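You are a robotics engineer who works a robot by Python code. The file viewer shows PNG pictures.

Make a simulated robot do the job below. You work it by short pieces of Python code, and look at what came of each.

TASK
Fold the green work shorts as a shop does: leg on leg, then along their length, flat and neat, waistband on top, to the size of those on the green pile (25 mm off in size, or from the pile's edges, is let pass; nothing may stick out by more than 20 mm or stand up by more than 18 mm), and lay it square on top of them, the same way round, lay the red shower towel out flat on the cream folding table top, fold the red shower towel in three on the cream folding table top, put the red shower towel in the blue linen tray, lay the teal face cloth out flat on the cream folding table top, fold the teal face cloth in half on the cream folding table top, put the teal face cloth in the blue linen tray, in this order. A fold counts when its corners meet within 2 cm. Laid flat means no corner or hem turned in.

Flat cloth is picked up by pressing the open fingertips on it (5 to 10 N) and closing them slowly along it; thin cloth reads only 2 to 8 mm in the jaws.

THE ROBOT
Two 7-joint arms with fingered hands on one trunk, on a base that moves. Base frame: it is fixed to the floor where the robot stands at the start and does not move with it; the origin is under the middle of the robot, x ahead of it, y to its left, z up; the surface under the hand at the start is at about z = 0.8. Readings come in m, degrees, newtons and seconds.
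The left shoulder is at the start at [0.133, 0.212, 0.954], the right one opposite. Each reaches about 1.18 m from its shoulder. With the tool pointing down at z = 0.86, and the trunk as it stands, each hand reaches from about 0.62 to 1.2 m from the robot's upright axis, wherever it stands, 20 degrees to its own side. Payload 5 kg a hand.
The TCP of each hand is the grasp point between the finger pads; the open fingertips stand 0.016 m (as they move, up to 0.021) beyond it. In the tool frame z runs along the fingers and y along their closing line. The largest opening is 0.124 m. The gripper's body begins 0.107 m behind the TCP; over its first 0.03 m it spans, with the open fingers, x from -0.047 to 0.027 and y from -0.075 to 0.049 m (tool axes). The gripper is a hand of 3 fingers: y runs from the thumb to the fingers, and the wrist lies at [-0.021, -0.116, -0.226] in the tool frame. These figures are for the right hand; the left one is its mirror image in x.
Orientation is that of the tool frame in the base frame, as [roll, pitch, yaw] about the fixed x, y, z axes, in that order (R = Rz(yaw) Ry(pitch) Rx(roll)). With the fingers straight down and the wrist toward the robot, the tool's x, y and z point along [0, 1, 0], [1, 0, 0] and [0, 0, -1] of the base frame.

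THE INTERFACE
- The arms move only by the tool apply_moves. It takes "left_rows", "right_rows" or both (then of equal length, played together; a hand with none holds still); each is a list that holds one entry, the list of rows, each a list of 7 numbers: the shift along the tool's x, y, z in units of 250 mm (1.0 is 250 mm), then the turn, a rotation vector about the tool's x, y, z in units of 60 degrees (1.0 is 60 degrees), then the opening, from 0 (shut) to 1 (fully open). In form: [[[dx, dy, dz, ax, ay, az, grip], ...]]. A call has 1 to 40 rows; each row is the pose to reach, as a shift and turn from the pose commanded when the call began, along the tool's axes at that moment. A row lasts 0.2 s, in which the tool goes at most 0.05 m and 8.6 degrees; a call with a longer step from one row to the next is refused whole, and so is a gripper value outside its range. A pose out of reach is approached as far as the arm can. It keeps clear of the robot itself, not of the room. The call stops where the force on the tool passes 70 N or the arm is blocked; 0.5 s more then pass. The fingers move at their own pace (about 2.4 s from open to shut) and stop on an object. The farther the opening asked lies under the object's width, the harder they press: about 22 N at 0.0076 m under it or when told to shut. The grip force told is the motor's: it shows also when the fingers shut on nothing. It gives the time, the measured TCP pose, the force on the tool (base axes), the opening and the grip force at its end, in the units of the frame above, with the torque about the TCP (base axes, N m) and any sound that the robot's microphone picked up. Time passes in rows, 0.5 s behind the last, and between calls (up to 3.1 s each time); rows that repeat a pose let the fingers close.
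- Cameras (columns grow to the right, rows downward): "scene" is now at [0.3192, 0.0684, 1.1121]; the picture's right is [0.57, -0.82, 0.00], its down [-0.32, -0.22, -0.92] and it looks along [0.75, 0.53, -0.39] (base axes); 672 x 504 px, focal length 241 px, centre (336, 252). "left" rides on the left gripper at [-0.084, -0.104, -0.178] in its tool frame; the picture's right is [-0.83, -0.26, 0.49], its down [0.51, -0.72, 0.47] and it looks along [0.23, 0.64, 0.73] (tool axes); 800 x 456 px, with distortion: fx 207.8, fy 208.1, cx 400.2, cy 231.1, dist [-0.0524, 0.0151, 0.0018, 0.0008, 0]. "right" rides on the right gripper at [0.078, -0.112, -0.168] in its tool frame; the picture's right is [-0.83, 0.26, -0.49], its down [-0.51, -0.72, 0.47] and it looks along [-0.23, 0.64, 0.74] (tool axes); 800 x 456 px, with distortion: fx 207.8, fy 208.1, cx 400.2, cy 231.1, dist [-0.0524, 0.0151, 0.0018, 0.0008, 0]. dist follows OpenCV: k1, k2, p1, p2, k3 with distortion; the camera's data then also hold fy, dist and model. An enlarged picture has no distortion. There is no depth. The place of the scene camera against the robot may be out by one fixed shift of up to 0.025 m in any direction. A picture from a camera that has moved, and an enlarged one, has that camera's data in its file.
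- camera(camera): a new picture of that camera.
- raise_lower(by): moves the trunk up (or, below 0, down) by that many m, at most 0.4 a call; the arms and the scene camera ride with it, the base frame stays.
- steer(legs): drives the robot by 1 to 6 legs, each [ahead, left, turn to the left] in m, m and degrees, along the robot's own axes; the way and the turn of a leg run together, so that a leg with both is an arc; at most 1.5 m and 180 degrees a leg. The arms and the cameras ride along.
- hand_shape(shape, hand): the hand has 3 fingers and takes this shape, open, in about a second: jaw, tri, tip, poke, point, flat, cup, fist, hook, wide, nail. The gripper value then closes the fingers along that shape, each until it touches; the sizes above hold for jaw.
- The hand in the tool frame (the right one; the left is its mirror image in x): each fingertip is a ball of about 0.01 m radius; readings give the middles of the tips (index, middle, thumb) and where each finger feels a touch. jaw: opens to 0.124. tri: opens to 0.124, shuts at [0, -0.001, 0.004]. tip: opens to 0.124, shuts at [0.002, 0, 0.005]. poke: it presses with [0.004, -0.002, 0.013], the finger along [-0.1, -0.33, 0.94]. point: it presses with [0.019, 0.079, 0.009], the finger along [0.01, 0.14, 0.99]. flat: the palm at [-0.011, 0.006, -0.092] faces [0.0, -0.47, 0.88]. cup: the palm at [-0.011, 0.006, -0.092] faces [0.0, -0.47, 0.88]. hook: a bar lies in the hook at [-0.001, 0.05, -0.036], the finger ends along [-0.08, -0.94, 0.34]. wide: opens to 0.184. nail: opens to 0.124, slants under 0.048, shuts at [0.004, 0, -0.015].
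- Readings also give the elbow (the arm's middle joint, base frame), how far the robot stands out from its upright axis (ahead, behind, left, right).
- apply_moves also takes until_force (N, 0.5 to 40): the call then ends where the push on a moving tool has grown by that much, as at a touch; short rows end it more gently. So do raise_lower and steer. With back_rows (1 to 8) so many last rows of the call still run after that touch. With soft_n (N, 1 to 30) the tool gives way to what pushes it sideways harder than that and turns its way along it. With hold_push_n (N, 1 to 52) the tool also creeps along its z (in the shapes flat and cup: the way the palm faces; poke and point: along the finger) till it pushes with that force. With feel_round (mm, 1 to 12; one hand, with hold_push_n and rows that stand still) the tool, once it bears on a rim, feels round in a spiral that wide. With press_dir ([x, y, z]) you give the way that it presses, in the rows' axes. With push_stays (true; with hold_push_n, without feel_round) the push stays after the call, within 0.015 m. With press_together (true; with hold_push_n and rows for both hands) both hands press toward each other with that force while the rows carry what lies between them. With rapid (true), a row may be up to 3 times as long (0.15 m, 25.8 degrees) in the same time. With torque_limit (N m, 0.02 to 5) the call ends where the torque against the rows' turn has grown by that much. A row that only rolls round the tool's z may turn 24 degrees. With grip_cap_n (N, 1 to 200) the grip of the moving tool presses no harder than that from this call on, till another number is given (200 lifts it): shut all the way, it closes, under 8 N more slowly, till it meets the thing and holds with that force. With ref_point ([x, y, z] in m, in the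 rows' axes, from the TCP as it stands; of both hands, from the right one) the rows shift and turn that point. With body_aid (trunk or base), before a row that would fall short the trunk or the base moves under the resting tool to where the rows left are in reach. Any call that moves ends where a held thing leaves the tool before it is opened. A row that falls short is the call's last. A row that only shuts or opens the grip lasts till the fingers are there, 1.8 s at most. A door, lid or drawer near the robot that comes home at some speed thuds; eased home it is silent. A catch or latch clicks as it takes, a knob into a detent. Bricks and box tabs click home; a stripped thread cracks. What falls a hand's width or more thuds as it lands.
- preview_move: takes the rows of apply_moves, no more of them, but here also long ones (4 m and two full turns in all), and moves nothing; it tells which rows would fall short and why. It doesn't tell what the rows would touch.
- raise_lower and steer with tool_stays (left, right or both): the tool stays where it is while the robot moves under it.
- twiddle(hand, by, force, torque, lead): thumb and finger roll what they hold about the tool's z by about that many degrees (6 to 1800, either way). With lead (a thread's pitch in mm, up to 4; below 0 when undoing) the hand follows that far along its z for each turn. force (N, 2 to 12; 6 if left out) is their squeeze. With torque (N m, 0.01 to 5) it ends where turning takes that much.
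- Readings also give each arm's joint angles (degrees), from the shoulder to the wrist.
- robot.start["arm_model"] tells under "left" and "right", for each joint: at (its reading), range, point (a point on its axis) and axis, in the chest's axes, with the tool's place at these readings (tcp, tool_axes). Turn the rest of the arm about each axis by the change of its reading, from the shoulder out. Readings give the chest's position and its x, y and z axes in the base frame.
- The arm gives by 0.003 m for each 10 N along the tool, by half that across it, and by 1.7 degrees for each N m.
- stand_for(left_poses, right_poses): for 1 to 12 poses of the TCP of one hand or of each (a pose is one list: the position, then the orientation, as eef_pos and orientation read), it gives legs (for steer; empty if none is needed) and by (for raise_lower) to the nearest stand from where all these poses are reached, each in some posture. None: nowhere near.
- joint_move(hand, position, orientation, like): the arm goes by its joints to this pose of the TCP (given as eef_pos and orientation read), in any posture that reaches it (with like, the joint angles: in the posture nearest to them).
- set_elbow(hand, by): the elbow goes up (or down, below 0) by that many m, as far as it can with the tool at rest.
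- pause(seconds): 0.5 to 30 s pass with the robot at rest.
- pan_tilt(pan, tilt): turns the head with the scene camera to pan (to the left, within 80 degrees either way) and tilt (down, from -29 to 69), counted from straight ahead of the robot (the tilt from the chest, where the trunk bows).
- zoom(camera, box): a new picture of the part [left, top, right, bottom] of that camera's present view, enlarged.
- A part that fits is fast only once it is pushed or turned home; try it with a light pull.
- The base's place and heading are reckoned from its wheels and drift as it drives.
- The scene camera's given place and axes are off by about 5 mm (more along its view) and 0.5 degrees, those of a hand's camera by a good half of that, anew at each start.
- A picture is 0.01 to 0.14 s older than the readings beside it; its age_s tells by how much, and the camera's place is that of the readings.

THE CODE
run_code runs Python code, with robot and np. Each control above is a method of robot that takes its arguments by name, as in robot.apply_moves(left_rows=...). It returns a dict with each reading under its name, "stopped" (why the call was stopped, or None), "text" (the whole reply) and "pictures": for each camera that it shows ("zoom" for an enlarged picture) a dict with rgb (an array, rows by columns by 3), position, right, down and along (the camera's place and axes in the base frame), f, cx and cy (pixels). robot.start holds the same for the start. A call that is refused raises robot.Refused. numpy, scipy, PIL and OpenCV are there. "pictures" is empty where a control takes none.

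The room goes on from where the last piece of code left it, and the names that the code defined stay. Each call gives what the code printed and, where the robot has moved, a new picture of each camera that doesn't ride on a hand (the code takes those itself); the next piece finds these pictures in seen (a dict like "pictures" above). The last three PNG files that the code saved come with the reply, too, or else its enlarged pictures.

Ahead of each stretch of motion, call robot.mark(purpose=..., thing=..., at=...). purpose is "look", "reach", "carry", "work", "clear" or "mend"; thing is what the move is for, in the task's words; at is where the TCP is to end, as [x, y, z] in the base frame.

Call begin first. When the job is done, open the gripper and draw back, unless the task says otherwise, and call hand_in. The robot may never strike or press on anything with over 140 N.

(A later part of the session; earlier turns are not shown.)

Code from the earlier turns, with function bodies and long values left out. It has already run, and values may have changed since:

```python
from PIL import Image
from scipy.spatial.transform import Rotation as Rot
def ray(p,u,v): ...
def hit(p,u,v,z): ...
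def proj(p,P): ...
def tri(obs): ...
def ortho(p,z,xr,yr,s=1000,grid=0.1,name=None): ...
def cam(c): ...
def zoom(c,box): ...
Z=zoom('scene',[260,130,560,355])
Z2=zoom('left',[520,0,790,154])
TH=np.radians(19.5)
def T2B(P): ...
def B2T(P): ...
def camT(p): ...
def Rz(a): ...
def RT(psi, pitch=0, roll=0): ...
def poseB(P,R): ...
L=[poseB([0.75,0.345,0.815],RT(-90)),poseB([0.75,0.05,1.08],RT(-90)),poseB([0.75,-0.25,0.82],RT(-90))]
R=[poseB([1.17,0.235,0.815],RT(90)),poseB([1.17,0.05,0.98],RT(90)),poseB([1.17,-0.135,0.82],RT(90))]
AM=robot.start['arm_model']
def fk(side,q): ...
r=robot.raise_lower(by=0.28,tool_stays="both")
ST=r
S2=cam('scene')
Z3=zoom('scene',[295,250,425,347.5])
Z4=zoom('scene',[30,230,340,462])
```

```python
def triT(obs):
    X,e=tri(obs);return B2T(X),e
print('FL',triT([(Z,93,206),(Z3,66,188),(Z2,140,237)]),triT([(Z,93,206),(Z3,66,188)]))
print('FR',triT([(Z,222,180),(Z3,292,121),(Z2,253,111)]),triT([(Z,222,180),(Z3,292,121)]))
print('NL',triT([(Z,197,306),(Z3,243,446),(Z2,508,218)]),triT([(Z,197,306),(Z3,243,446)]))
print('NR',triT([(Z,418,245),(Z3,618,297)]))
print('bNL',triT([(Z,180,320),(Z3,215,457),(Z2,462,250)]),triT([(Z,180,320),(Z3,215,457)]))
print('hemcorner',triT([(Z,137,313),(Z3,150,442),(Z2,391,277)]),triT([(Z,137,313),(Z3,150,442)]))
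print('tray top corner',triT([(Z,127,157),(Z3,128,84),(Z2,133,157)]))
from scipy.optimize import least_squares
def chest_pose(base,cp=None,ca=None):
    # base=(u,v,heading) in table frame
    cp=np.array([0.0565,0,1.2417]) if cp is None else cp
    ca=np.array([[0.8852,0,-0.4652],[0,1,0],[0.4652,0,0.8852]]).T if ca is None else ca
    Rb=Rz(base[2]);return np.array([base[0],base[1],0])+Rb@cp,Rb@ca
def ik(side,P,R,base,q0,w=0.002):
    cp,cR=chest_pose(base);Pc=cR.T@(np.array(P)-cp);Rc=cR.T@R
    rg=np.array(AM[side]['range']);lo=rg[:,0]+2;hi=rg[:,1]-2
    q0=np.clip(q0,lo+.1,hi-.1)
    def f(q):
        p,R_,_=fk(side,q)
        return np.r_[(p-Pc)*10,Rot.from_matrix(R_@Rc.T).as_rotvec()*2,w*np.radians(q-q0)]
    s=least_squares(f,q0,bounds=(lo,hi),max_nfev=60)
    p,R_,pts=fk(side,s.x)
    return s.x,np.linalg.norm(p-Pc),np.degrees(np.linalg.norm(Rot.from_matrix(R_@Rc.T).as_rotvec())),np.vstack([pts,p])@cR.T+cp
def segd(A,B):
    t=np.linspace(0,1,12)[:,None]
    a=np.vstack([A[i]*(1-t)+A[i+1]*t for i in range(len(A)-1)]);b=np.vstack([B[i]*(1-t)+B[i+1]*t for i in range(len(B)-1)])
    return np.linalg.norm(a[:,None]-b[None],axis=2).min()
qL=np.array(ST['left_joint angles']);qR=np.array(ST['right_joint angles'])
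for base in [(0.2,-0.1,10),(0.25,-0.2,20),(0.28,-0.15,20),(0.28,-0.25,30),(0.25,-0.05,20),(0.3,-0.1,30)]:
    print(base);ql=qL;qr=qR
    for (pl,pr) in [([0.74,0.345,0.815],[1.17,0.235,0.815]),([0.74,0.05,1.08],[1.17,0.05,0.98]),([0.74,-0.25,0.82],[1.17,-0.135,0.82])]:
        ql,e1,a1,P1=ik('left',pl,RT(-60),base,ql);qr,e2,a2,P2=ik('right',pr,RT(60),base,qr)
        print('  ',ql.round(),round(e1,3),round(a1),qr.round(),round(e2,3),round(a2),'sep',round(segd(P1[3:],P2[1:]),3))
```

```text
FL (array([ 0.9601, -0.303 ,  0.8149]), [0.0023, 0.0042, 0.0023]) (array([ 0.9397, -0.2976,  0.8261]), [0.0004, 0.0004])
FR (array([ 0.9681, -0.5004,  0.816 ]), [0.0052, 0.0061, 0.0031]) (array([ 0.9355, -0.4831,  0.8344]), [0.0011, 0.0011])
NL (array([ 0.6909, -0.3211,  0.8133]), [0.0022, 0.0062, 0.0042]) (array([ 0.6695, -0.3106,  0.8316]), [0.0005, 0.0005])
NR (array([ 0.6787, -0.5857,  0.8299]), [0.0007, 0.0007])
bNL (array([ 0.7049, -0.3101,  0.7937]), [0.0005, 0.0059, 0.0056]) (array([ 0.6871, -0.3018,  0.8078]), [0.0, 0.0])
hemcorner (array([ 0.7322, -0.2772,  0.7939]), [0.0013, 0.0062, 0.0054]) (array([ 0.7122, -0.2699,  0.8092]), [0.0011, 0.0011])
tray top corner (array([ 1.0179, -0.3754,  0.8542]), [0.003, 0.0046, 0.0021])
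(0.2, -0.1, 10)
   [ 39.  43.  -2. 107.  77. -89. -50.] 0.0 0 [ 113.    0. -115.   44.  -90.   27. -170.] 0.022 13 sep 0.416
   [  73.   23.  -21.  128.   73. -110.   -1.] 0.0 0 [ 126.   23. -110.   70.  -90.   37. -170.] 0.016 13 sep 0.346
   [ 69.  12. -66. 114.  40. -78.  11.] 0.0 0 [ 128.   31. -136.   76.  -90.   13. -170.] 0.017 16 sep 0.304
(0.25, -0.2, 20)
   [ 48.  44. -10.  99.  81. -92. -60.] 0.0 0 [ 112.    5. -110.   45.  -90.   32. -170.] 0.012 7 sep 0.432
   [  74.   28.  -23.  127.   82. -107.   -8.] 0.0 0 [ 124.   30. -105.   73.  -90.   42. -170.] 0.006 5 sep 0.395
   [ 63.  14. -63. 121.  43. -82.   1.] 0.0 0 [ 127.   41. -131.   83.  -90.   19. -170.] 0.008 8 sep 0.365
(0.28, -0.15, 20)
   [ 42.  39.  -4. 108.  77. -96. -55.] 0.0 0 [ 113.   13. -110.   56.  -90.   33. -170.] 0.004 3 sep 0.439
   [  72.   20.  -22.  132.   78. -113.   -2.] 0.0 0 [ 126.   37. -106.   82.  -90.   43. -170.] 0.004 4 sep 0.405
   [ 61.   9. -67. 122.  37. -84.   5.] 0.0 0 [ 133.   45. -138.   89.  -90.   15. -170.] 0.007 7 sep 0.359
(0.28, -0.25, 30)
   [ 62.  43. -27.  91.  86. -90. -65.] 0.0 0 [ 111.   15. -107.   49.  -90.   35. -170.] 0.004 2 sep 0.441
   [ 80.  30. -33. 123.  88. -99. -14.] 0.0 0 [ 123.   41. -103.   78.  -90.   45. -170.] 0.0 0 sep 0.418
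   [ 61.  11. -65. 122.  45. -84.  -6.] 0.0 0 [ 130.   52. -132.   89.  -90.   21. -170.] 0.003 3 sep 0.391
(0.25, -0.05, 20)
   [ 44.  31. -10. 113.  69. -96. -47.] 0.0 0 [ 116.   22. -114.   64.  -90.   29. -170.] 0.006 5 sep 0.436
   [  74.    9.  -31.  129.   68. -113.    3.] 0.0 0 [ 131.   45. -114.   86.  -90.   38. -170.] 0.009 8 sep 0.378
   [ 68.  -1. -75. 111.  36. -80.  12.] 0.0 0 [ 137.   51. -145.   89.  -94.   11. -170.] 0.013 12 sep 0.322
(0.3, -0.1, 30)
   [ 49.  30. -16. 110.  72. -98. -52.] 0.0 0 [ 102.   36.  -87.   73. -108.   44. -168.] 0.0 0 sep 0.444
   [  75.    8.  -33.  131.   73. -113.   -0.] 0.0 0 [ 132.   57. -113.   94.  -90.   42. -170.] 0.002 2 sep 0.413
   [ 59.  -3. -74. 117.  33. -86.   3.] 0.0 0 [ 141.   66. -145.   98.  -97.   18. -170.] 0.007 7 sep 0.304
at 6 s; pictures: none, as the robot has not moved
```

```python
for base in [(0.15,-0.1,10),(0.2,-0.1,10),(0.2,-0.1,20),(0.22,-0.2,10),(0.25,-0.2,20),(0.25,-0.1,0)]:
  for psi in (60,90):
    print(base,psi);ql=qL;qr=np.array([70,43,0,80,-77,80,30.])
    for (pl,pr) in [([0.74,0.345,0.815],[1.17,0.235,0.815]),([0.74,0.05,1.08],[1.17,0.05,0.98]),([0.74,-0.25,0.82],[1.17,-0.135,0.82])]:
        ql,e1,a1,P1=ik('left',pl,RT(-psi),base,ql);qr,e2,a2,P2=ik('right',pr,RT(psi),base,qr)
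        print('  ',ql.round(),round(e1,3),round(a1),qr.round(),round(e2,3),round(a2),'sep',round(segd(P1[3:],P2[1:]),3),P2[3].round(2))
```

```text
(0.15, -0.1, 10) 60
   [ 48.  47. -13. 101.  80. -84. -50.] 0.0 0 [ 102.  -12.  -58.    9. -104.   41.  140.] 0.031 9 sep 0.419 [ 0.68 -0.09  1.13]
   [  78.   27.  -27.  120.   74. -103.   -4.] 0.0 0 [ 107.    8.  -55.   33. -104.   66.  147.] 0.0 0 sep 0.296 [ 0.73 -0.25  1.16]
   [ 75.  12. -68. 107.  45. -73.   9.] 0.0 0 [  94.   21.  -52.   39. -100.   62.  133.] 0.0 0 sep 0.204 [ 0.71 -0.37  1.07]
(0.15, -0.1, 10) 90
   [ 57.  44. -20.  91.  87. -99. -76.] 0.0 0 [104. -10. -79.   9. -70.  48. 105.] 0.051 16 sep 0.406 [ 0.69 -0.1   1.13]
   [  81.   25.  -30.  111.   90. -107.  -30.] 0.0 0 [114.   0. -68.   9. -77.  74. 104.] 0.014 5 sep 0.263 [ 0.73 -0.18  1.22]
   [ 74.   8. -61.  98.  64. -78. -28.] 0.0 0 [104.  11. -62.   9. -79.  74.  89.] 0.011 4 sep 0.162 [ 0.73 -0.27  1.14]
(0.2, -0.1, 10) 60
   [ 39.  43.  -2. 107.  77. -89. -50.] 0.0 0 [ 102.  -13.  -52.    9. -111.   47.  141.] 0.009 3 sep 0.437 [ 0.73 -0.08  1.13]
   [  73.   23.  -21.  128.   73. -110.   -1.] 0.0 0 [ 100.   14.  -52.   53. -111.   70.  158.] 0.0 0 sep 0.336 [ 0.77 -0.31  1.11]
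   [ 69.  12. -66. 114.  40. -78.  11.] 0.0 0 [  87.   28.  -48.   57. -106.   64.  143.] 0.0 0 sep 0.235 [ 0.73 -0.42  1.03]
(0.2, -0.1, 10) 90
   [  49.   46.  -13.   99.   88. -100.  -74.] 0.0 0 [ 102.  -12.  -43.    9. -106.   57.  107.] 0.03 10 sep 0.422 [ 0.73 -0.09  1.13]
   [  78.   26.  -27.  119.   91. -108.  -25.] 0.0 0 [ 107.    4.  -43.   27. -103.   83.  115.] 0.0 0 sep 0.288 [ 0.78 -0.22  1.17]
   [ 68.   8. -59. 106.  59. -82. -25.] 0.0 0 [  94.   18.  -40.   33. -101.   82.  102.] 0.0 0 sep 0.183 [ 0.76 -0.34  1.07]
(0.2, -0.1, 20) 60
   [ 56.  44. -26. 103.  81. -82. -49.] 0.0 0 [  92.    1.  -28.   32. -137.   60.  150.] 0.0 0 sep 0.444 [ 0.76 -0.11  1.05]
   [  82.   22.  -37.  122.   76. -100.   -2.] 0.0 0 [  87.   18.  -21.   64. -132.   84.  155.] 0.0 0 sep 0.297 [ 0.78 -0.26  1.03]
   [ 71.   3. -71. 108.  42. -77.   7.] 0.0 0 [  71.   28.  -13.   66. -126.   78.  140.] 0.0 0 sep 0.158 [ 0.72 -0.37  0.95]
(0.2, -0.1, 20) 90
   [ 63.  40. -31.  93.  88. -99. -75.] 0.0 0 [104.  -1. -65.   9. -81.  60. 108.] 0.013 5 sep 0.434 [ 0.77 -0.08  1.13]
   [  84.   19.  -38.  113.   92. -104.  -28.] 0.0 0 [116.   8. -97.   4. -47.  85. 103.] 0.018 7 sep 0.237 [ 0.8  -0.14  1.22]
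   [ 72.   1. -68. 100.  63. -80. -28.] 0.0 0 [ 106.   20. -119.    4.  -20.   84.   86.] 0.02 7 sep 0.141 [ 0.81 -0.24  1.12]
(0.22, -0.2, 10) 60
   [ 38.  42.   9.  99.  78. -97. -61.] 0.0 0 [103. -19. -75.   9. -94.  39. 149.] 0.026 7 sep 0.426 [ 0.72 -0.14  1.13]
   [  67.   30.   -9.  128.   80. -113.   -9.] 0.0 0 [ 117.  -11. -107.    4.  -49.   67.  138.] 0.021 8 sep 0.28 [ 0.77 -0.19  1.22]
   [ 65.  23. -60. 122.  44. -78.   6.] 0.0 0 [ 107.    1. -134.    4.  -14.   67.  119.] 0.034 12 sep 0.19 [ 0.79 -0.3   1.12]
(0.22, -0.2, 10) 90
   [  48.   50.   -8.   91.   90. -104.  -84.] 0.0 0 [105. -17. -90.   9. -61.  46. 112.] 0.045 14 sep 0.415 [ 0.73 -0.15  1.13]
   [  74.   36.  -20.  119.   99. -109.  -32.] 0.0 0 [116.  -7. -86.   9. -60.  74. 110.] 0.0 0 sep 0.308 [ 0.78 -0.22  1.22]
   [ 64.  19. -54. 114.  64. -84. -29.] 0.0 0 [ 106.    2. -103.    4.  -39.   77.   92.] 0.011 4 sep 0.184 [ 0.79 -0.3   1.13]
(0.25, -0.2, 20) 60
   [ 48.  44. -10.  99.  81. -92. -60.] 0.0 0 [  94.   -7.  -31.   27. -141.   56.  156.] 0.0 0 sep 0.444 [ 0.78 -0.15  1.07]
   [  74.   28.  -23.  127.   82. -107.   -8.] 0.0 0 [  86.   11.  -23.   68. -139.   85.  162.] 0.0 0 sep 0.333 [ 0.81 -0.3   1.01]
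   [ 63.  14. -63. 121.  43. -82.   1.] 0.0 0 [  68.   22.  -15.   75. -133.   79.  150.] 0.0 0 sep 0.198 [ 0.75 -0.43  0.92]
(0.25, -0.2, 20) 90
   [  59.   44.  -22.   90.   89. -104.  -84.] 0.0 0 [104.  -8. -64.   9. -86.  56. 114.] 0.015 5 sep 0.434 [ 0.79 -0.13  1.13]
   [  80.   29.  -30.  118.   99. -107.  -32.] 0.0 0 [ 116.    1. -104.    4.  -41.   84.  109.] 0.025 9 sep 0.282 [ 0.83 -0.18  1.21]
   [ 65.  11. -60. 113.  63. -86. -30.] 0.0 0 [ 106.   13. -132.    4.   -8.   85.   92.] 0.035 13 sep 0.184 [ 0.85 -0.29  1.11]
(0.25, -0.1, 0) 60
   [ 16.  41.  24. 117.  78. -93. -51.] 0.0 0 [104. -21. -90.  14. -78.  44. 146.] 0.007 2 sep 0.439 [ 0.75 -0.11  1.13]
   [  64.   32.   -8.  140.   79. -113.    6.] 0.0 0 [116.  10. -91.  56. -80.  52. 163.] 0.0 0 sep 0.384 [ 0.8  -0.36  1.22]
   [ 53.  15. -51. 125.  30. -88.   7.] 0.0 0 [105.  25. -90.  61. -79.  46. 148.] 0.0 0 sep 0.32 [ 0.76 -0.48  1.13]
(0.25, -0.1, 0) 90
   [  26.   43.   17.  109.   85. -107.  -74.] 0.0 0 [104. -21. -90.  11. -62.  53. 109.] 0.028 9 sep 0.424 [ 0.75 -0.11  1.13]
   [  67.   32.  -11.  131.   95. -113.  -17.] 0.0 0 [116.   0. -89.  33. -60.  70. 117.] 0.0 0 sep 0.356 [ 0.8  -0.28  1.22]
   [ 63.  19. -56. 118.  56. -82. -17.] 0.0 0 [105.  15. -89.  40. -60.  66. 104.] 0.0 0 sep 0.266 [ 0.78 -0.4   1.13]
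at 6 s; pictures: none, as the robot has not moved
```

```python
QN=np.array([60,35,-30,90,80,-80,-20.])
for base in [(0.2,-0.1,10),(0.2,-0.1,20),(0.25,-0.1,10),(0.25,-0.2,20),(0.25,-0.1,0),(0.25,-0.15,15)]:
  for psi in (60,90):
    print(base,psi);
    for (pl,pr) in [([0.74,0.345,0.815],[1.17,0.235,0.815]),([0.74,0.05,1.08],[1.17,0.05,0.98]),([0.74,-0.25,0.82],[1.17,-0.135,0.82])]:
        ql,e1,a1,P1=ik('left',pl,RT(-psi),base,QN,0.01);qr,e2,a2,P2=ik('right',pr,RT(psi),base,QN,0.01)
        print('  ',ql.round(),round(e1,3),round(a1),qr.round(),round(e2,3),round(a2),'sep',round(segd(P1[3:],P2[1:]),3),P2[3].round(2))
```

```text
(0.2, -0.1, 10) 60
   [ 42.  56. -15. 107.  86. -76. -48.] 0.0 0 [101. -14. -37.   9.  54. -48. -40.] 0.009 3 sep 0.437 [ 0.73 -0.08  1.13]
   [ 79.  35. -32. 128.  79. -97.   2.] 0.0 0 [ 97.  11. -42.  53.  61. -75. -24.] 0.0 0 sep 0.318 [ 0.77 -0.29  1.09]
   [ 60.   7. -57. 114.  35. -85.   2.] 0.0 0 [ 83.  24. -37.  57.  66. -69. -39.] 0.0 0 sep 0.206 [ 0.72 -0.4   1.  ]
(0.2, -0.1, 10) 90
   [ 52.  52. -22.  99.  93. -93. -74.] 0.0 0 [102. -13. -40.   9.  71. -57. -73.] 0.03 10 sep 0.422 [ 0.73 -0.09  1.13]
   [  81.   32.  -33.  119.   95. -101.  -25.] 0.0 0 [106.   4. -39.  27.  73. -84. -66.] 0.0 0 sep 0.284 [ 0.78 -0.22  1.16]
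   [ 67.   8. -59. 106.  59. -83. -26.] 0.0 0 [ 93.  17. -37.  33.  76. -83. -78.] 0.0 0 sep 0.177 [ 0.76 -0.34  1.06]
(0.2, -0.1, 20) 60
   [ 57.  45. -28. 103.  82. -81. -49.] 0.0 0 [ 94.   4. -45.  32.  57. -56. -27.] 0.0 0 sep 0.444 [ 0.77 -0.13  1.07]
   [ 83.  23. -39. 122.  77. -97.  -1.] 0.0 0 [ 92.  25. -37.  64.  60. -77. -20.] 0.0 0 sep 0.335 [ 0.79 -0.31  1.06]
   [ 63.  -0. -64. 108.  37. -83.  -1.] 0.0 0 [ 75.  37. -31.  66.  68. -69. -35.] 0.0 0 sep 0.221 [ 0.73 -0.42  0.99]
(0.2, -0.1, 20) 90
   [ 64.  41. -32.  93.  89. -97. -75.] 0.0 0 [102.  -3. -30.   9.  64. -63. -73.] 0.013 5 sep 0.434 [ 0.77 -0.08  1.13]
   [  85.   20.  -40.  113.   93. -102.  -28.] 0.0 0 [ 98.  20. -37.  46.  75. -86. -57.] 0.0 0 sep 0.314 [ 0.81 -0.26  1.11]
   [ 70.  -0. -65. 100.  60. -82. -29.] 0.0 0 [ 84.  32. -32.  48.  79. -83. -71.] 0.0 0 sep 0.195 [ 0.77 -0.37  1.03]
(0.25, -0.1, 10) 60
   [ 31.  57.  -5. 113.  86. -76. -48.] 0.0 0 [ 93.  -6. -48.  35.  54. -57. -23.] 0.0 0 sep 0.444 [ 0.78 -0.15  1.06]
   [ 77.  37. -30. 135.  81. -97.   7.] 0.0 0 [ 92.  15. -41.  67.  59. -78. -17.] 0.0 0 sep 0.345 [ 0.8  -0.32  1.05]
   [ 57.   8. -59. 120.  32. -87.   5.] 0.0 0 [ 77.  28. -36.  70.  64. -70. -32.] 0.0 0 sep 0.228 [ 0.74 -0.44  0.97]
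(0.25, -0.1, 10) 90
   [ 44.  56. -17. 106.  95. -91. -74.] 0.0 0 [102. -13. -46.   9.  76. -62. -71.] 0.011 4 sep 0.436 [ 0.78 -0.08  1.13]
   [  79.   35.  -32.  126.   97. -100.  -21.] 0.0 0 [ 98.  10. -40.  50.  74. -86. -53.] 0.0 0 sep 0.335 [ 0.82 -0.28  1.09]
   [ 64.  10. -60. 113.  56. -84. -22.] 0.0 0 [ 84.  23. -37.  54.  77. -83. -67.] 0.0 0 sep 0.21 [ 0.77 -0.39  1.01]
(0.25, -0.2, 20) 60
   [ 51.  52. -20.  99.  88. -83. -59.] 0.0 0 [ 96.  -4. -48.  27.  54. -53. -21.] 0.0 0 sep 0.444 [ 0.8  -0.16  1.08]
   [ 79.  36. -31. 127.  86. -97.  -7.] 0.0 0 [ 91.  19. -40.  68.  55. -77. -11.] 0.0 0 sep 0.369 [ 0.84 -0.35  1.05]
   [ 58.  11. -58. 121.  40. -86.  -3.] 0.0 0 [ 74.  33. -33.  75.  61. -69. -23.] 0.0 0 sep 0.274 [ 0.77 -0.5   0.97]
(0.25, -0.2, 20) 90
   [  61.   48.  -27.   90.   92. -101.  -84.] 0.0 0 [102.  -9. -32.   9.  62. -59. -67.] 0.015 5 sep 0.434 [ 0.79 -0.13  1.13]
   [  81.   32.  -32.  118.  100. -105.  -33.] 0.0 0 [ 97.  15. -39.  53.  72. -84. -47.] 0.0 0 sep 0.375 [ 0.85 -0.32  1.09]
   [ 65.  11. -60. 113.  63. -86. -30.] 0.0 0 [ 80.  29. -34.  61.  76. -80. -59.] 0.0 0 sep 0.262 [ 0.8  -0.46  1.  ]
(0.25, -0.1, 0) 60
   [ 15.  44.  23. 117.  80. -89. -51.] 0.0 0 [104. -21. -88.  14.  99. -44. -34.] 0.007 2 sep 0.439 [ 0.75 -0.11  1.13]
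   [ 70.  50. -20. 140.  84. -94.   9.] 0.0 0 [ 96.   2. -46.  56.  59. -75. -22.] 0.0 0 sep 0.329 [ 0.78 -0.3   1.08]
   [ 53.  15. -52. 125.  30. -88.   8.] 0.0 0 [ 83.  15. -42.  61.  63. -70. -36.] 0.0 0 sep 0.213 [ 0.73 -0.42  0.99]
(0.25, -0.1, 0) 90
   [ 22.  52.  12. 109.  92. -97. -74.] 0.0 0 [104. -21. -87.  11. 115. -53. -71.] 0.028 9 sep 0.424 [ 0.75 -0.11  1.13]
   [ 72.  47. -22. 131. 100. -97. -19.] 0.0 0 [104.  -5. -42.  34.  73. -84. -61.] 0.0 0 sep 0.302 [ 0.79 -0.24  1.14]
   [ 61.  18. -54. 118.  55. -83. -18.] 0.0 0 [ 91.   9. -41.  40.  75. -83. -74.] 0.0 0 sep 0.191 [ 0.76 -0.36  1.04]
(0.25, -0.15, 15) 60
   [ 42.  56. -14. 106.  88. -78. -53.] 0.0 0 [ 94.  -5. -48.  32.  54. -55. -21.] 0.0 0 sep 0.444 [ 0.79 -0.16  1.06]
   [ 78.  37. -30. 131.  84. -96.  -0.] 0.0 0 [ 92.  17. -40.  68.  57. -77. -14.] 0.0 0 sep 0.358 [ 0.82 -0.34  1.05]
   [ 57.  10. -59. 121.  36. -87.   1.] 0.0 0 [ 75.  31. -35.  73.  62. -70. -27.] 0.0 0 sep 0.252 [ 0.76 -0.47  0.97]
(0.25, -0.15, 15) 90
   [ 53.  52. -22.  98.  94. -96. -79.] 0.0 0 [102. -11. -41.   9.  71. -60. -69.] 0.013 4 sep 0.435 [ 0.79 -0.11  1.13]
   [  80.   33.  -32.  122.   99. -102.  -27.] 0.0 0 [ 97.  13. -40.  52.  73. -85. -50.] 0.0 0 sep 0.356 [ 0.83 -0.3   1.09]
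   [ 65.  10. -60. 113.  59. -85. -26.] 0.0 0 [ 82.  26. -35.  58.  77. -82. -63.] 0.0 0 sep 0.237 [ 0.79 -0.43  1.  ]
at 6 s; pictures: none, as the robot has not moved
```

```python
for base in [(0.3,-0.1,15),(0.3,-0.13,20),(0.28,-0.13,25),(0.32,-0.13,15),(0.26,-0.1,25)]:
  for psi in (75,90):
    print(base,psi);
    for (pl,pr) in [([0.74,0.345,0.815],[1.17,0.235,0.815]),([0.74,0.05,1.08],[1.17,0.05,0.98]),([0.74,-0.25,0.82],[1.17,-0.135,0.82])]:
        ql,e1,a1,P1=ik('left',pl,RT(-psi),base,QN,0.01);qr,e2,a2,P2=ik('right',pr,RT(psi),base,QN,0.01)
        print('  ',ql.round(),round(e1,3),round(a1),qr.round(),round(e2,3),round(a2),'sep',round(segd(P1[3:],P2[1:]),3),P2[3].round(2),P1[3].round(2))
```

```text
(0.3, -0.1, 15) 75
   [ 39.  57. -15. 113.  92. -83. -61.] 0.0 0 [ 87.   4. -46.  52.  59. -65. -32.] 0.0 0 sep 0.444 [ 0.84 -0.19  1.01] [0.3  0.53 0.98]
   [ 79.  34. -33. 135.  90. -97.  -5.] 0.0 0 [ 88.  23. -38.  77.  67. -83. -26.] 0.0 0 sep 0.377 [ 0.86 -0.34  1.03] [0.58 0.45 1.  ]
   [ 58.   7. -64. 120.  42. -86.  -7.] 0.0 0 [ 71.  36. -32.  78.  73. -76. -42.] 0.0 0 sep 0.251 [ 0.78 -0.47  0.96] [0.56 0.21 0.83]
(0.3, -0.1, 15) 90
   [ 45.  55. -20. 110.  95. -91. -73.] 0.0 0 [ 90.   1. -44.  41.  68. -70. -53.] 0.0 0 sep 0.444 [ 0.85 -0.16  1.04] [0.33 0.53 0.97]
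   [  80.   32.  -34.  130.   98. -100.  -18.] 0.0 0 [ 90.  21. -38.  70.  74. -88. -43.] 0.0 0 sep 0.365 [ 0.87 -0.32  1.05] [0.59 0.44 1.  ]
   [ 63.   7. -65. 116.  54. -85. -20.] 0.0 0 [ 75.  34. -33.  72.  79. -83. -59.] 0.0 0 sep 0.237 [ 0.8  -0.44  0.98] [0.59 0.22 0.85]
(0.3, -0.13, 20) 75
   [ 48.  53. -22. 108.  91. -87. -64.] 0.0 0 [ 86.   8. -44.  53.  58. -65. -29.] 0.0 0 sep 0.444 [ 0.85 -0.2   1.01] [0.3  0.49 0.96]
   [ 80.  31. -35. 131.  92. -98. -10.] 0.0 0 [ 86.  27. -36.  79.  66. -83. -23.] 0.0 0 sep 0.391 [ 0.87 -0.35  1.03] [0.55 0.43 1.  ]
   [ 59.   6. -65. 120.  45. -86. -10.] 0.0 0 [ 68.  40. -29.  82.  73. -74. -39.] 0.0 0 sep 0.268 [ 0.79 -0.49  0.96] [0.54 0.2  0.83]
(0.3, -0.13, 20) 90
   [ 53.  51. -25. 104.  94. -96. -76.] 0.0 0 [ 90.   5. -43.  43.  67. -70. -50.] 0.0 0 sep 0.444 [ 0.86 -0.17  1.03] [0.33 0.49 0.96]
   [  81.   29.  -36.  127.   99. -101.  -22.] 0.0 0 [ 89.  25. -36.  72.  74. -87. -40.] 0.0 0 sep 0.38 [ 0.88 -0.34  1.04] [0.56 0.42 1.  ]
   [ 63.   6. -66. 116.  56. -86. -23.] 0.0 0 [ 71.  38. -30.  75.  79. -81. -56.] 0.0 0 sep 0.255 [ 0.81 -0.47  0.97] [0.56 0.21 0.85]
(0.28, -0.13, 25) 75
   [ 57.  46. -29. 103.  88. -90. -65.] 0.0 0 [ 86.  13. -42.  54.  59. -65. -30.] 0.0 0 sep 0.444 [ 0.85 -0.2   1.01] [0.3  0.48 0.95]
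   [ 83.  25. -39. 126.  90. -99. -13.] 0.0 0 [ 85.  32. -33.  79.  67. -82. -24.] 0.0 0 sep 0.385 [ 0.87 -0.35  1.03] [0.53 0.42 1.  ]
   [ 61.   2. -67. 115.  47. -85. -13.] 0.0 0 [ 65.  45. -25.  81.  75. -73. -40.] 0.0 0 sep 0.267 [ 0.79 -0.49  0.97] [0.52 0.2  0.84]
(0.28, -0.13, 25) 90
   [ 61.  43. -32.  99.  91. -99. -77.] 0.0 0 [ 89.  11. -41.  44.  68. -70. -50.] 0.0 0 sep 0.444 [ 0.85 -0.17  1.03] [0.33 0.47 0.95]
   [  84.   22.  -39.  121.   97. -102.  -26.] 0.0 0 [ 87.  30. -34.  72.  75. -87. -41.] 0.0 0 sep 0.373 [ 0.88 -0.33  1.04] [0.54 0.4  1.  ]
   [ 65.   1. -68. 111.  58. -86. -26.] 0.0 0 [ 69.  43. -27.  74.  81. -81. -57.] 0.0 0 sep 0.252 [ 0.81 -0.46  0.98] [0.54 0.2  0.86]
(0.32, -0.13, 15) 75
   [ 34.  58.  -9. 112.  93. -85. -65.] 0.0 0 [ 87.   2. -47.  53.  57. -65. -29.] 0.0 0 sep 0.444 [ 0.85 -0.2   1.01] [0.29 0.5  0.98]
   [ 77.  38. -30. 137.  94. -96.  -7.] 0.0 0 [ 87.  21. -39.  79.  65. -83. -23.] 0.0 0 sep 0.397 [ 0.88 -0.36  1.03] [0.57 0.45 1.  ]
   [ 57.  10. -63. 125.  42. -87.  -7.] 0.0 0 [ 70.  35. -33.  82.  71. -75. -38.] 0.0 0 sep 0.269 [ 0.8  -0.49  0.96] [0.56 0.21 0.82]
(0.32, -0.13, 15) 90
   [ 41.  58. -16. 109.  96. -92. -76.] 0.0 0 [ 90.  -1. -45.  43.  66. -69. -50.] 0.0 0 sep 0.444 [ 0.86 -0.17  1.03] [0.32 0.5  0.98]
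   [  78.   36.  -31.  133.  101. -100.  -19.] 0.0 0 [ 90.  19. -39.  72.  73. -87. -39.] 0.0 0 sep 0.387 [ 0.89 -0.34  1.04] [0.58 0.44 1.  ]
   [ 61.  11. -64. 121.  54. -86. -20.] 0.0 0 [ 73.  33. -33.  76.  78. -82. -55.] 0.0 0 sep 0.257 [ 0.81 -0.47  0.97] [0.59 0.22 0.84]
(0.26, -0.1, 25) 75
   [ 59.  43. -31. 103.  87. -90. -62.] 0.0 0 [ 86.  15. -41.  53.  61. -65. -33.] 0.0 0 sep 0.444 [ 0.83 -0.18  1.01] [0.3  0.5  0.94]
   [ 84.  21. -41. 123.  87. -99. -12.] 0.0 0 [ 85.  34. -32.  76.  69. -83. -28.] 0.0 0 sep 0.365 [ 0.85 -0.33  1.04] [0.53 0.42 1.  ]
   [ 63.  -2. -68. 110.  46. -84. -13.] 0.0 0 [ 66.  46. -25.  77.  77. -74. -44.] 0.0 0 sep 0.248 [ 0.77 -0.46  0.98] [0.52 0.2  0.85]
(0.26, -0.1, 25) 90
   [ 63.  40. -34.  99.  89. -98. -74.] 0.0 0 [ 90.  12. -40.  42.  69. -71. -53.] 0.0 0 sep 0.444 [ 0.84 -0.15  1.04] [0.33 0.49 0.94]
   [  85.   19.  -42.  119.   94. -102.  -25.] 0.0 0 [ 88.  32. -33.  69.  76. -88. -44.] 0.0 0 sep 0.352 [ 0.86 -0.31  1.05] [0.55 0.41 1.  ]
   [ 67.  -2. -70. 106.  58. -84. -26.] 0.0 0 [ 70.  43. -26.  70.  82. -82. -61.] 0.0 0 sep 0.232 [ 0.79 -0.43  0.99] [0.54 0.21 0.87]
at 6 s; pictures: none, as the robot has not moved
```

```python
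def state(r=None):
    global ST
    if r is not None and 'left_eef_pos' in r: ST=r
    return ST
def tcp(side):
    return B2T(ST[side+'_eef_pos']), Rz(-np.degrees(TH))@Rot.from_euler('xyz',ST[side+'_orientation'],degrees=True).as_matrix()
def basepose():
    x,y,h=ST['robot x, y, heading'];p=B2T([x,y,0]);return np.array([p[0],p[1],h-np.degrees(TH)])
def show(r=None):
    state(r)
    print('t',ST['t'],'stopped',ST.get('stopped'),'base',basepose())
    for s in['left','right']:
        P,R=tcp(s)
        print(s,P,'z',R[:,2].round(2),'y',R[:,1].round(2),'F',B2T(ST[s+'_force']).round(1),'gap',ST[s+'_finger_gap'],'ff',ST[s+'_finger_force'],'\n    q',ST[s+'_joint angles'],'elb',B2T(ST[s+'_elbow']).round(2))
    known=('t:','left_eef','left_ori','left_force','left_wrist','left_finger_','left_shape','left_fingertips','left_joint','left_elbow','right_eef','right_ori','right_force','right_wrist','right_finger_','right_shape','right_fingertips','right_joint','right_elbow','trunk','robot x','stands','chest','head')
    for l in ST['text'].split('\n'):
        if not l.startswith(known): print('  >',l)
def arc_leg(target):
    b=basepose();d=Rz(-b[2])@np.array([target[0]-b[0],target[1]-b[1],0]);th=np.radians(target[2]-b[2])
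    if abs(th)<1e-4: return [float(d[0]),float(d[1]),0.0]
    A=np.array([[np.sin(th),-(1-np.cos(th))],[1-np.cos(th),np.sin(th)]])/th
    a=np.linalg.solve(A,d[:2]);return [float(a[0]),float(a[1]),float(np.degrees(th))]
def mark(p,thing,at): robot.mark(purpose=p,thing=thing,at=[float(x) for x in T2B(at)])
leg=arc_leg((0.29,-0.13,22));print(leg)
mark('reach','green work shorts',[1.17,0.235,0.9])
show(robot.steer(legs=[leg]))
show(robot.pan_tilt(pan=-8,tilt=45))
```

```text
[0.2958234189071924, -0.13627810644733324, 41.5]
t 9.1 stopped None base [ 0.2964 -0.1288 21.9   ]
left [0.5101 0.6306 1.116 ] z [ 0.  0. -1.] y [0.93 0.37 0.  ] F [-0.   0.2  0.1] gap 0.1236 ff 0.0 
    q [23.1, 58.7, 49.9, 118.2, 71.1, -103.7, 3.2] elb [0.13 0.49 1.01]
right [0.9176 0.1728 1.1399] z [-0.01  0.   -1.  ] y [ 0.93  0.37 -0.01] F [-0.2  0.2  0.1] gap 0.1237 ff 0.0 
    q [126.8, 28.3, -83.5, 112.2, -114.9, 92.5, -97.9] elb [ 0.91 -0.32  1.31]
t 10.3 stopped None base [ 0.2965 -0.129  21.9   ]
left [0.5093 0.6303 1.1168] z [ 0.  0. -1.] y [0.93 0.37 0.  ] F [ 0.2  0.3 -0.1] gap 0.1236 ff 0.0 
    q [23.1, 58.7, 50.0, 118.2, 71.1, -103.7, 3.2] elb [0.13 0.49 1.01]
right [0.9171 0.1725 1.1406] z [-0.01  0.   -1.  ] y [ 0.93  0.37 -0.01] F [-0.1 -0.1 -0.2] gap 0.1237 ff 0.1 
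    q [126.9, 28.3, -83.5, 112.2, -114.9, 92.5, -97.9] elb [ 0.91 -0.32  1.31]
at 10 s; pictures: scene
```

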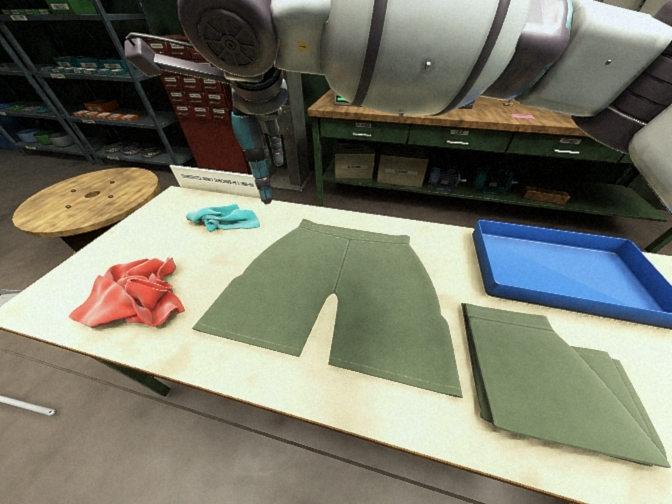

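```python
def zoomT(c,z,xr,yr,full=None):
    p=camT(full if full is not None else cam(c))
    X,Y=np.meshgrid(np.linspace(*xr,7),np.linspace(*yr,7))
    uv=proj(p,np.stack([X,Y,np.full_like(X,z)],-1)).reshape(-1,2);uv=uv[~np.isnan(uv[:,0])]
    H,W=p['rgb'].shape[:2]
    l,t=np.maximum(uv.min(0),0);r_,b=np.minimum(uv.max(0),[W,H])
    w=max(r_-l,(b-t)*W/H);h=w*H/W;cx=(l+r_)/2;cy=(t+b)/2
    l=np.clip(cx-w/2,0,max(0,W-w));t=np.clip(cy-h/2,0,max(0,H-h))
    return camT(zoom(c,[l,t,min(W,l+w),min(H,t+h)]))
S3=camT(cam('scene'));L3=camT(cam('left'));R3=camT(cam('right'))
ortho(S3,0.803,(0.58,1.35),(-0.65,0.5),1000,0.05,name='a.png')
ortho(L3,0.803,(0.58,1.35),(-0.65,0.5),1000,0.05,name='b.png')
ortho(R3,0.803,(0.58,1.35),(-0.65,0.5),1000,0.05,name='c.png');
```

```text
at 10 s; pictures: a.png, b.png, c.png
```

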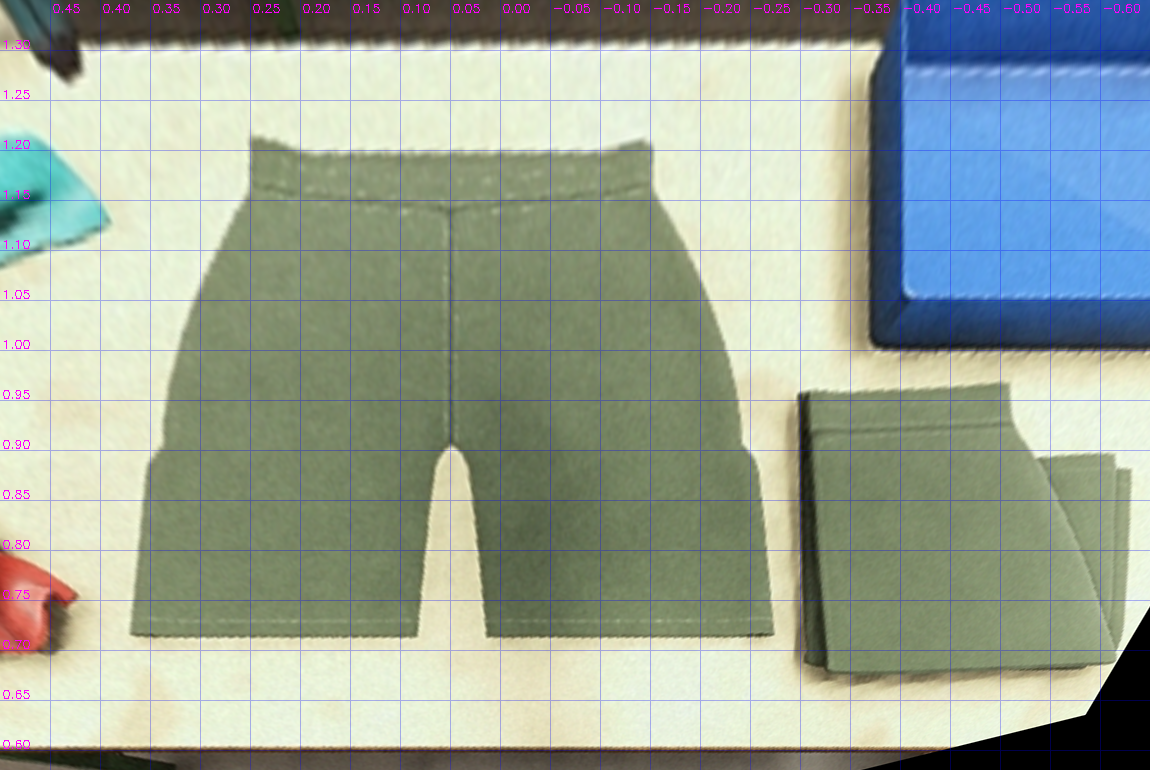

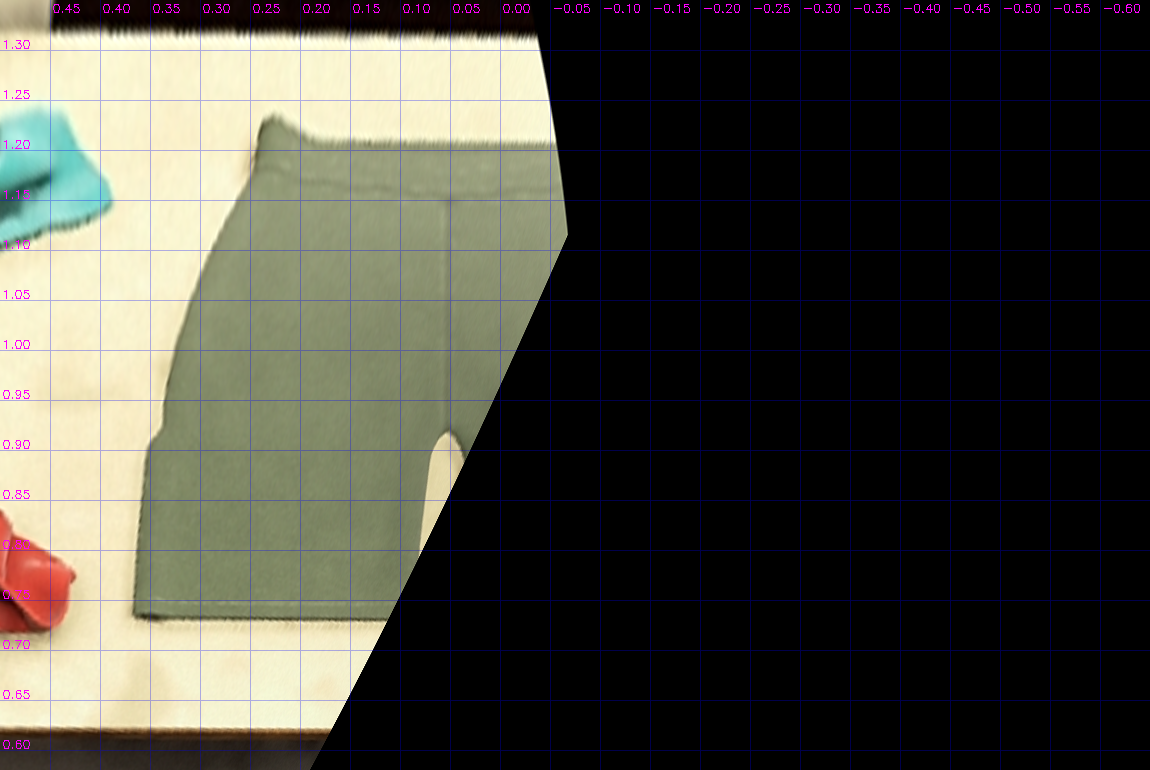

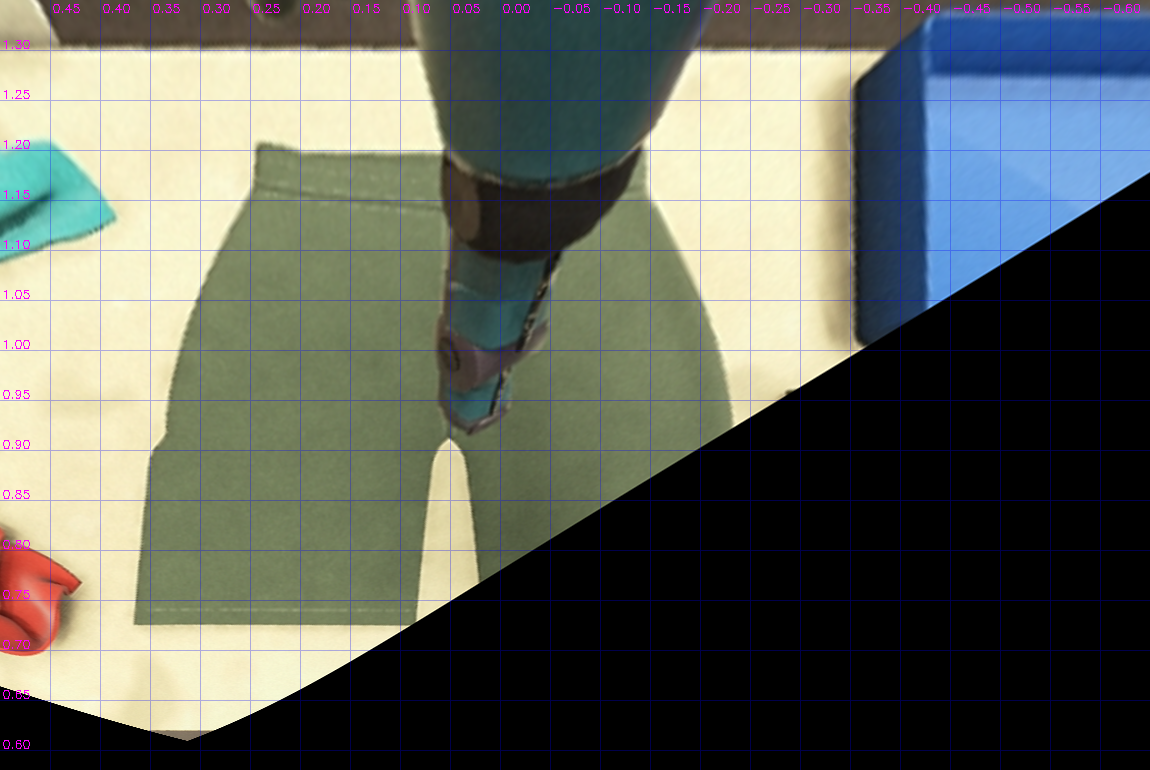

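```python
from scipy.spatial.transform import Slerp
from scipy.interpolate import PchipInterpolator
GR={'left':1.0,'right':1.0}
def to_rows(side,poses):
    P0,R0=tcp(side);rows=[]
    for P,R,g in poses:
        d=R0.T@(np.array(P)-P0)/0.25
        a=np.degrees(Rot.from_matrix(R0.T@R).as_rotvec())/60
        rows.append([float(x) for x in (*d,*a,np.clip(g,0,1))])
    return rows
def plan(left=None,right=None,v=0.04,w=7.0,nmin=2,ease=True):
    # waypoints: list of (P,R,g); None entries keep the last; both lists of the same length
    W={}
    for s,wp in(('left',left),('right',right)):
        if wp is None: continue
        P,R=tcp(s);g=GR[s];L=[(P,R,g)]
        for p in wp:
            p=list(p)+[None]*(3-len(p))
            P=P if p[0] is None else np.array(p[0],float);R=R if p[1] is None else p[1];g=g if p[2] is None else p[2]
            L.append((P,R,g))
        W[s]=L
    n=len(next(iter(W.values())))
    seg=[max([0.05]+[max(np.linalg.norm(L[i+1][0]-L[i][0])/v,np.degrees(Rot.from_matrix(L[i][1].T@L[i+1][1]).magnitude())/w) for L in W.values()]) for i in range(n-1)]
    t=np.r_[0,np.cumsum(seg)]
    N=max(nmin,int(np.ceil(t[-1]+(1.5 if ease else 0))))
    while True:
        if ease:
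            sp=np.minimum(1,np.minimum(np.arange(1,N+1),np.arange(N,0,-1))/2.5)
        else: sp=np.ones(N)
        ts=np.clip(np.cumsum(sp)/sp.sum()*t[-1],0,t[-1]);out={};ok=True
        for s,L in W.items():
            Ps=np.array([l[0] for l in L])
            Pi=PchipInterpolator(t,Ps)(ts)
            Ri=Slerp(t,Rot.from_matrix([l[1] for l in L]))(ts)
            gi=np.interp(ts,t,[l[2] for l in L])
            Rm=Ri.as_matrix()
            out[s]=[(Pi[i],Rm[i],gi[i]) for i in range(N)]
            dp=np.linalg.norm(np.diff(np.vstack([Ps[0],Pi]),axis=0),axis=1).max()
            RR=[L[0][1]]+list(Rm);da=max(np.degrees(Rot.from_matrix(RR[i].T@RR[i+1]).magnitude()) for i in range(N))
            if dp>0.049 or da>8.3: ok=False
        if ok: return out
        N+=1
def run(pl,**kw):
    N=len(next(iter(pl.values())));k=int(np.ceil(N/40));m=int(np.ceil(N/k))
    for i in range(0,N,m):
        args={s+'_rows':[to_rows(s,p[i:i+m])] for s,p in pl.items()}
        r=robot.apply_moves(**args,**kw);state(r)
        for s,p in pl.items(): GR[s]=p[i:i+m][-1][2]
        if r['stopped']: break
    return r
def prev(pl):
    N=len(next(iter(pl.values())));idx=np.unique(np.linspace(0,N-1,min(N,40)).round().astype(int))
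    r=robot.preview_move(**{s+'_rows':[to_rows(s,[p[i] for i in idx])] for s,p in pl.items()});print('rows',N,r['text']);return r
def go(left=None,right=None,v=0.04,w=7.0,nmin=2,ease=True,**kw):
    return run(plan(left,right,v,w,nmin,ease),**kw)
Pw=np.array([1.172,0.222,0.93])
q,e,a,_=ik('right',Pw,RT(85),basepose(),QN,0.01);print(q,e,a)
pb=poseB(Pw,RT(85))
mark('reach','green work shorts',Pw)
try:
    show(robot.joint_move(hand='right',position=pb[:3],orientation=pb[3:],like=[float(x) for x in q]))
except robot.Refused as ex: print(ex)
```

```text
[ 92.5194  11.6899 -41.7871  56.3992  65.6492 -76.2012 -35.8556] 5.737325313236358e-06 0.0018607578693486766
t 16.2 stopped None base [ 0.2965 -0.129  21.9   ]
left [0.5093 0.6302 1.1169] z [ 0.  0. -1.] y [0.93 0.37 0.  ] F [0.  0.1 0.1] gap 0.1236 ff 0.1 
    q [23.1, 58.7, 50.0, 118.2, 71.1, -103.7, 3.2] elb [0.13 0.49 1.01]
right [1.1722 0.2219 0.9299] z [ 0.  0. -1.] y [0.09 1.   0.  ] F [-0.3  0.9 -0.2] gap 0.1238 ff 0.0 
    q [92.7, 10.9, -40.6, 55.0, 64.8, -76.3, -37.1] elb [ 0.87 -0.2   1.06]
at 16 s; pictures: scene
```

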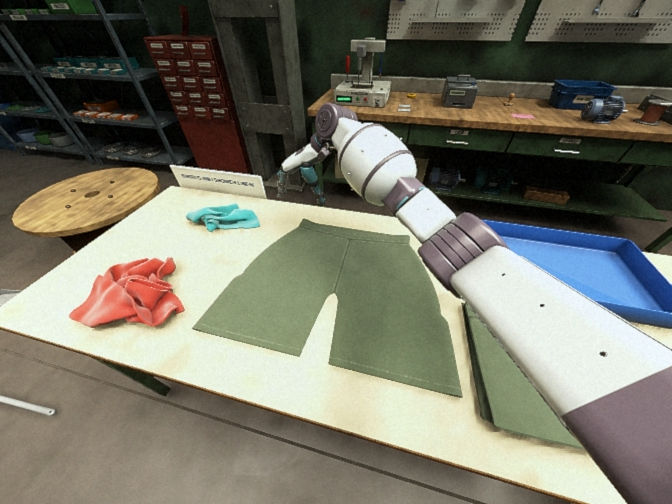

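```python
pl=plan(left=[([0.70,0.40,0.97],RT(-65),0.5),([0.752,0.34,0.85],RT(-85),0.35)],right=[([1.172,0.222,0.89],RT(85),0.5),([1.172,0.222,0.85],RT(85),0.35)])
prev(pl)
mark('reach','green work shorts',[0.752,0.34,0.85])
show(run(pl))
print(ST['left_fingertips'],ST['right_fingertips'])
def snap(c,name,box=None):
    p=cam(c) if box is None else zoom(c,box)
    Image.fromarray(p['rgb']).save(name);return camT(p)
L4=snap('left','a.png');R4=snap('right','b.png')
A=ortho(L4,0.803,(0.62,0.92),(0.2,0.5),1800,0.05);B=ortho(R4,0.803,(1.02,1.32),(0.08,0.38),1800,0.05)
h=min(A.shape[0],B.shape[0]);Image.fromarray(np.hstack([A[:h],B[:h]])).save('c.png')
```

```text
rows 18 every row is in reach
left fingertips at the last pose, as now bent (base frame): [[0.617, 0.504, 0.845], [0.64, 0.514, 0.844], [0.566, 0.637, 0.847]]
right fingertips at the last pose, as now bent (base frame): [[1.004, 0.667, 0.846], [1.028, 0.674, 0.845], [1.048, 0.531, 0.848]]
t 20.3 stopped None base [ 0.2965 -0.129  21.9   ]
left [0.7522 0.34   0.8495] z [ 0. -0. -1.] y [ 0.09 -1.    0.  ] F [-0.1  0.6 -0.3] gap 0.0421 ff 0.0 
    q [58.4, 48.2, -27.3, 104.0, 93.4, -95.8, -69.4] elb [0.34 0.49 0.96]
right [1.1714 0.2223 0.8507] z [-0.  0. -1.] y [0.09 1.   0.  ] F [0.1 1.  0. ] gap 0.0414 ff 0.1 
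    q [88.8, 9.6, -40.6, 51.0, 63.9, -71.6, -41.4] elb [ 0.86 -0.19  1.03]
  > left joints allow a turn about the tool's z of: [130.0, -150.0]
  > right joints allow a turn about the tool's z of: [150.0, -30.0]
[[-0.0082, 0.0293, 0.0054], [0.0151, 0.0298, 0.0046], [0.0, -0.0324, 0.0027]] [[0.0086, 0.0299, 0.0049], [-0.0158, 0.031, 0.0048], [0.0004, -0.0305, 0.0026]]
at 20 s; pictures: scene, a.png, b.png, c.png
```

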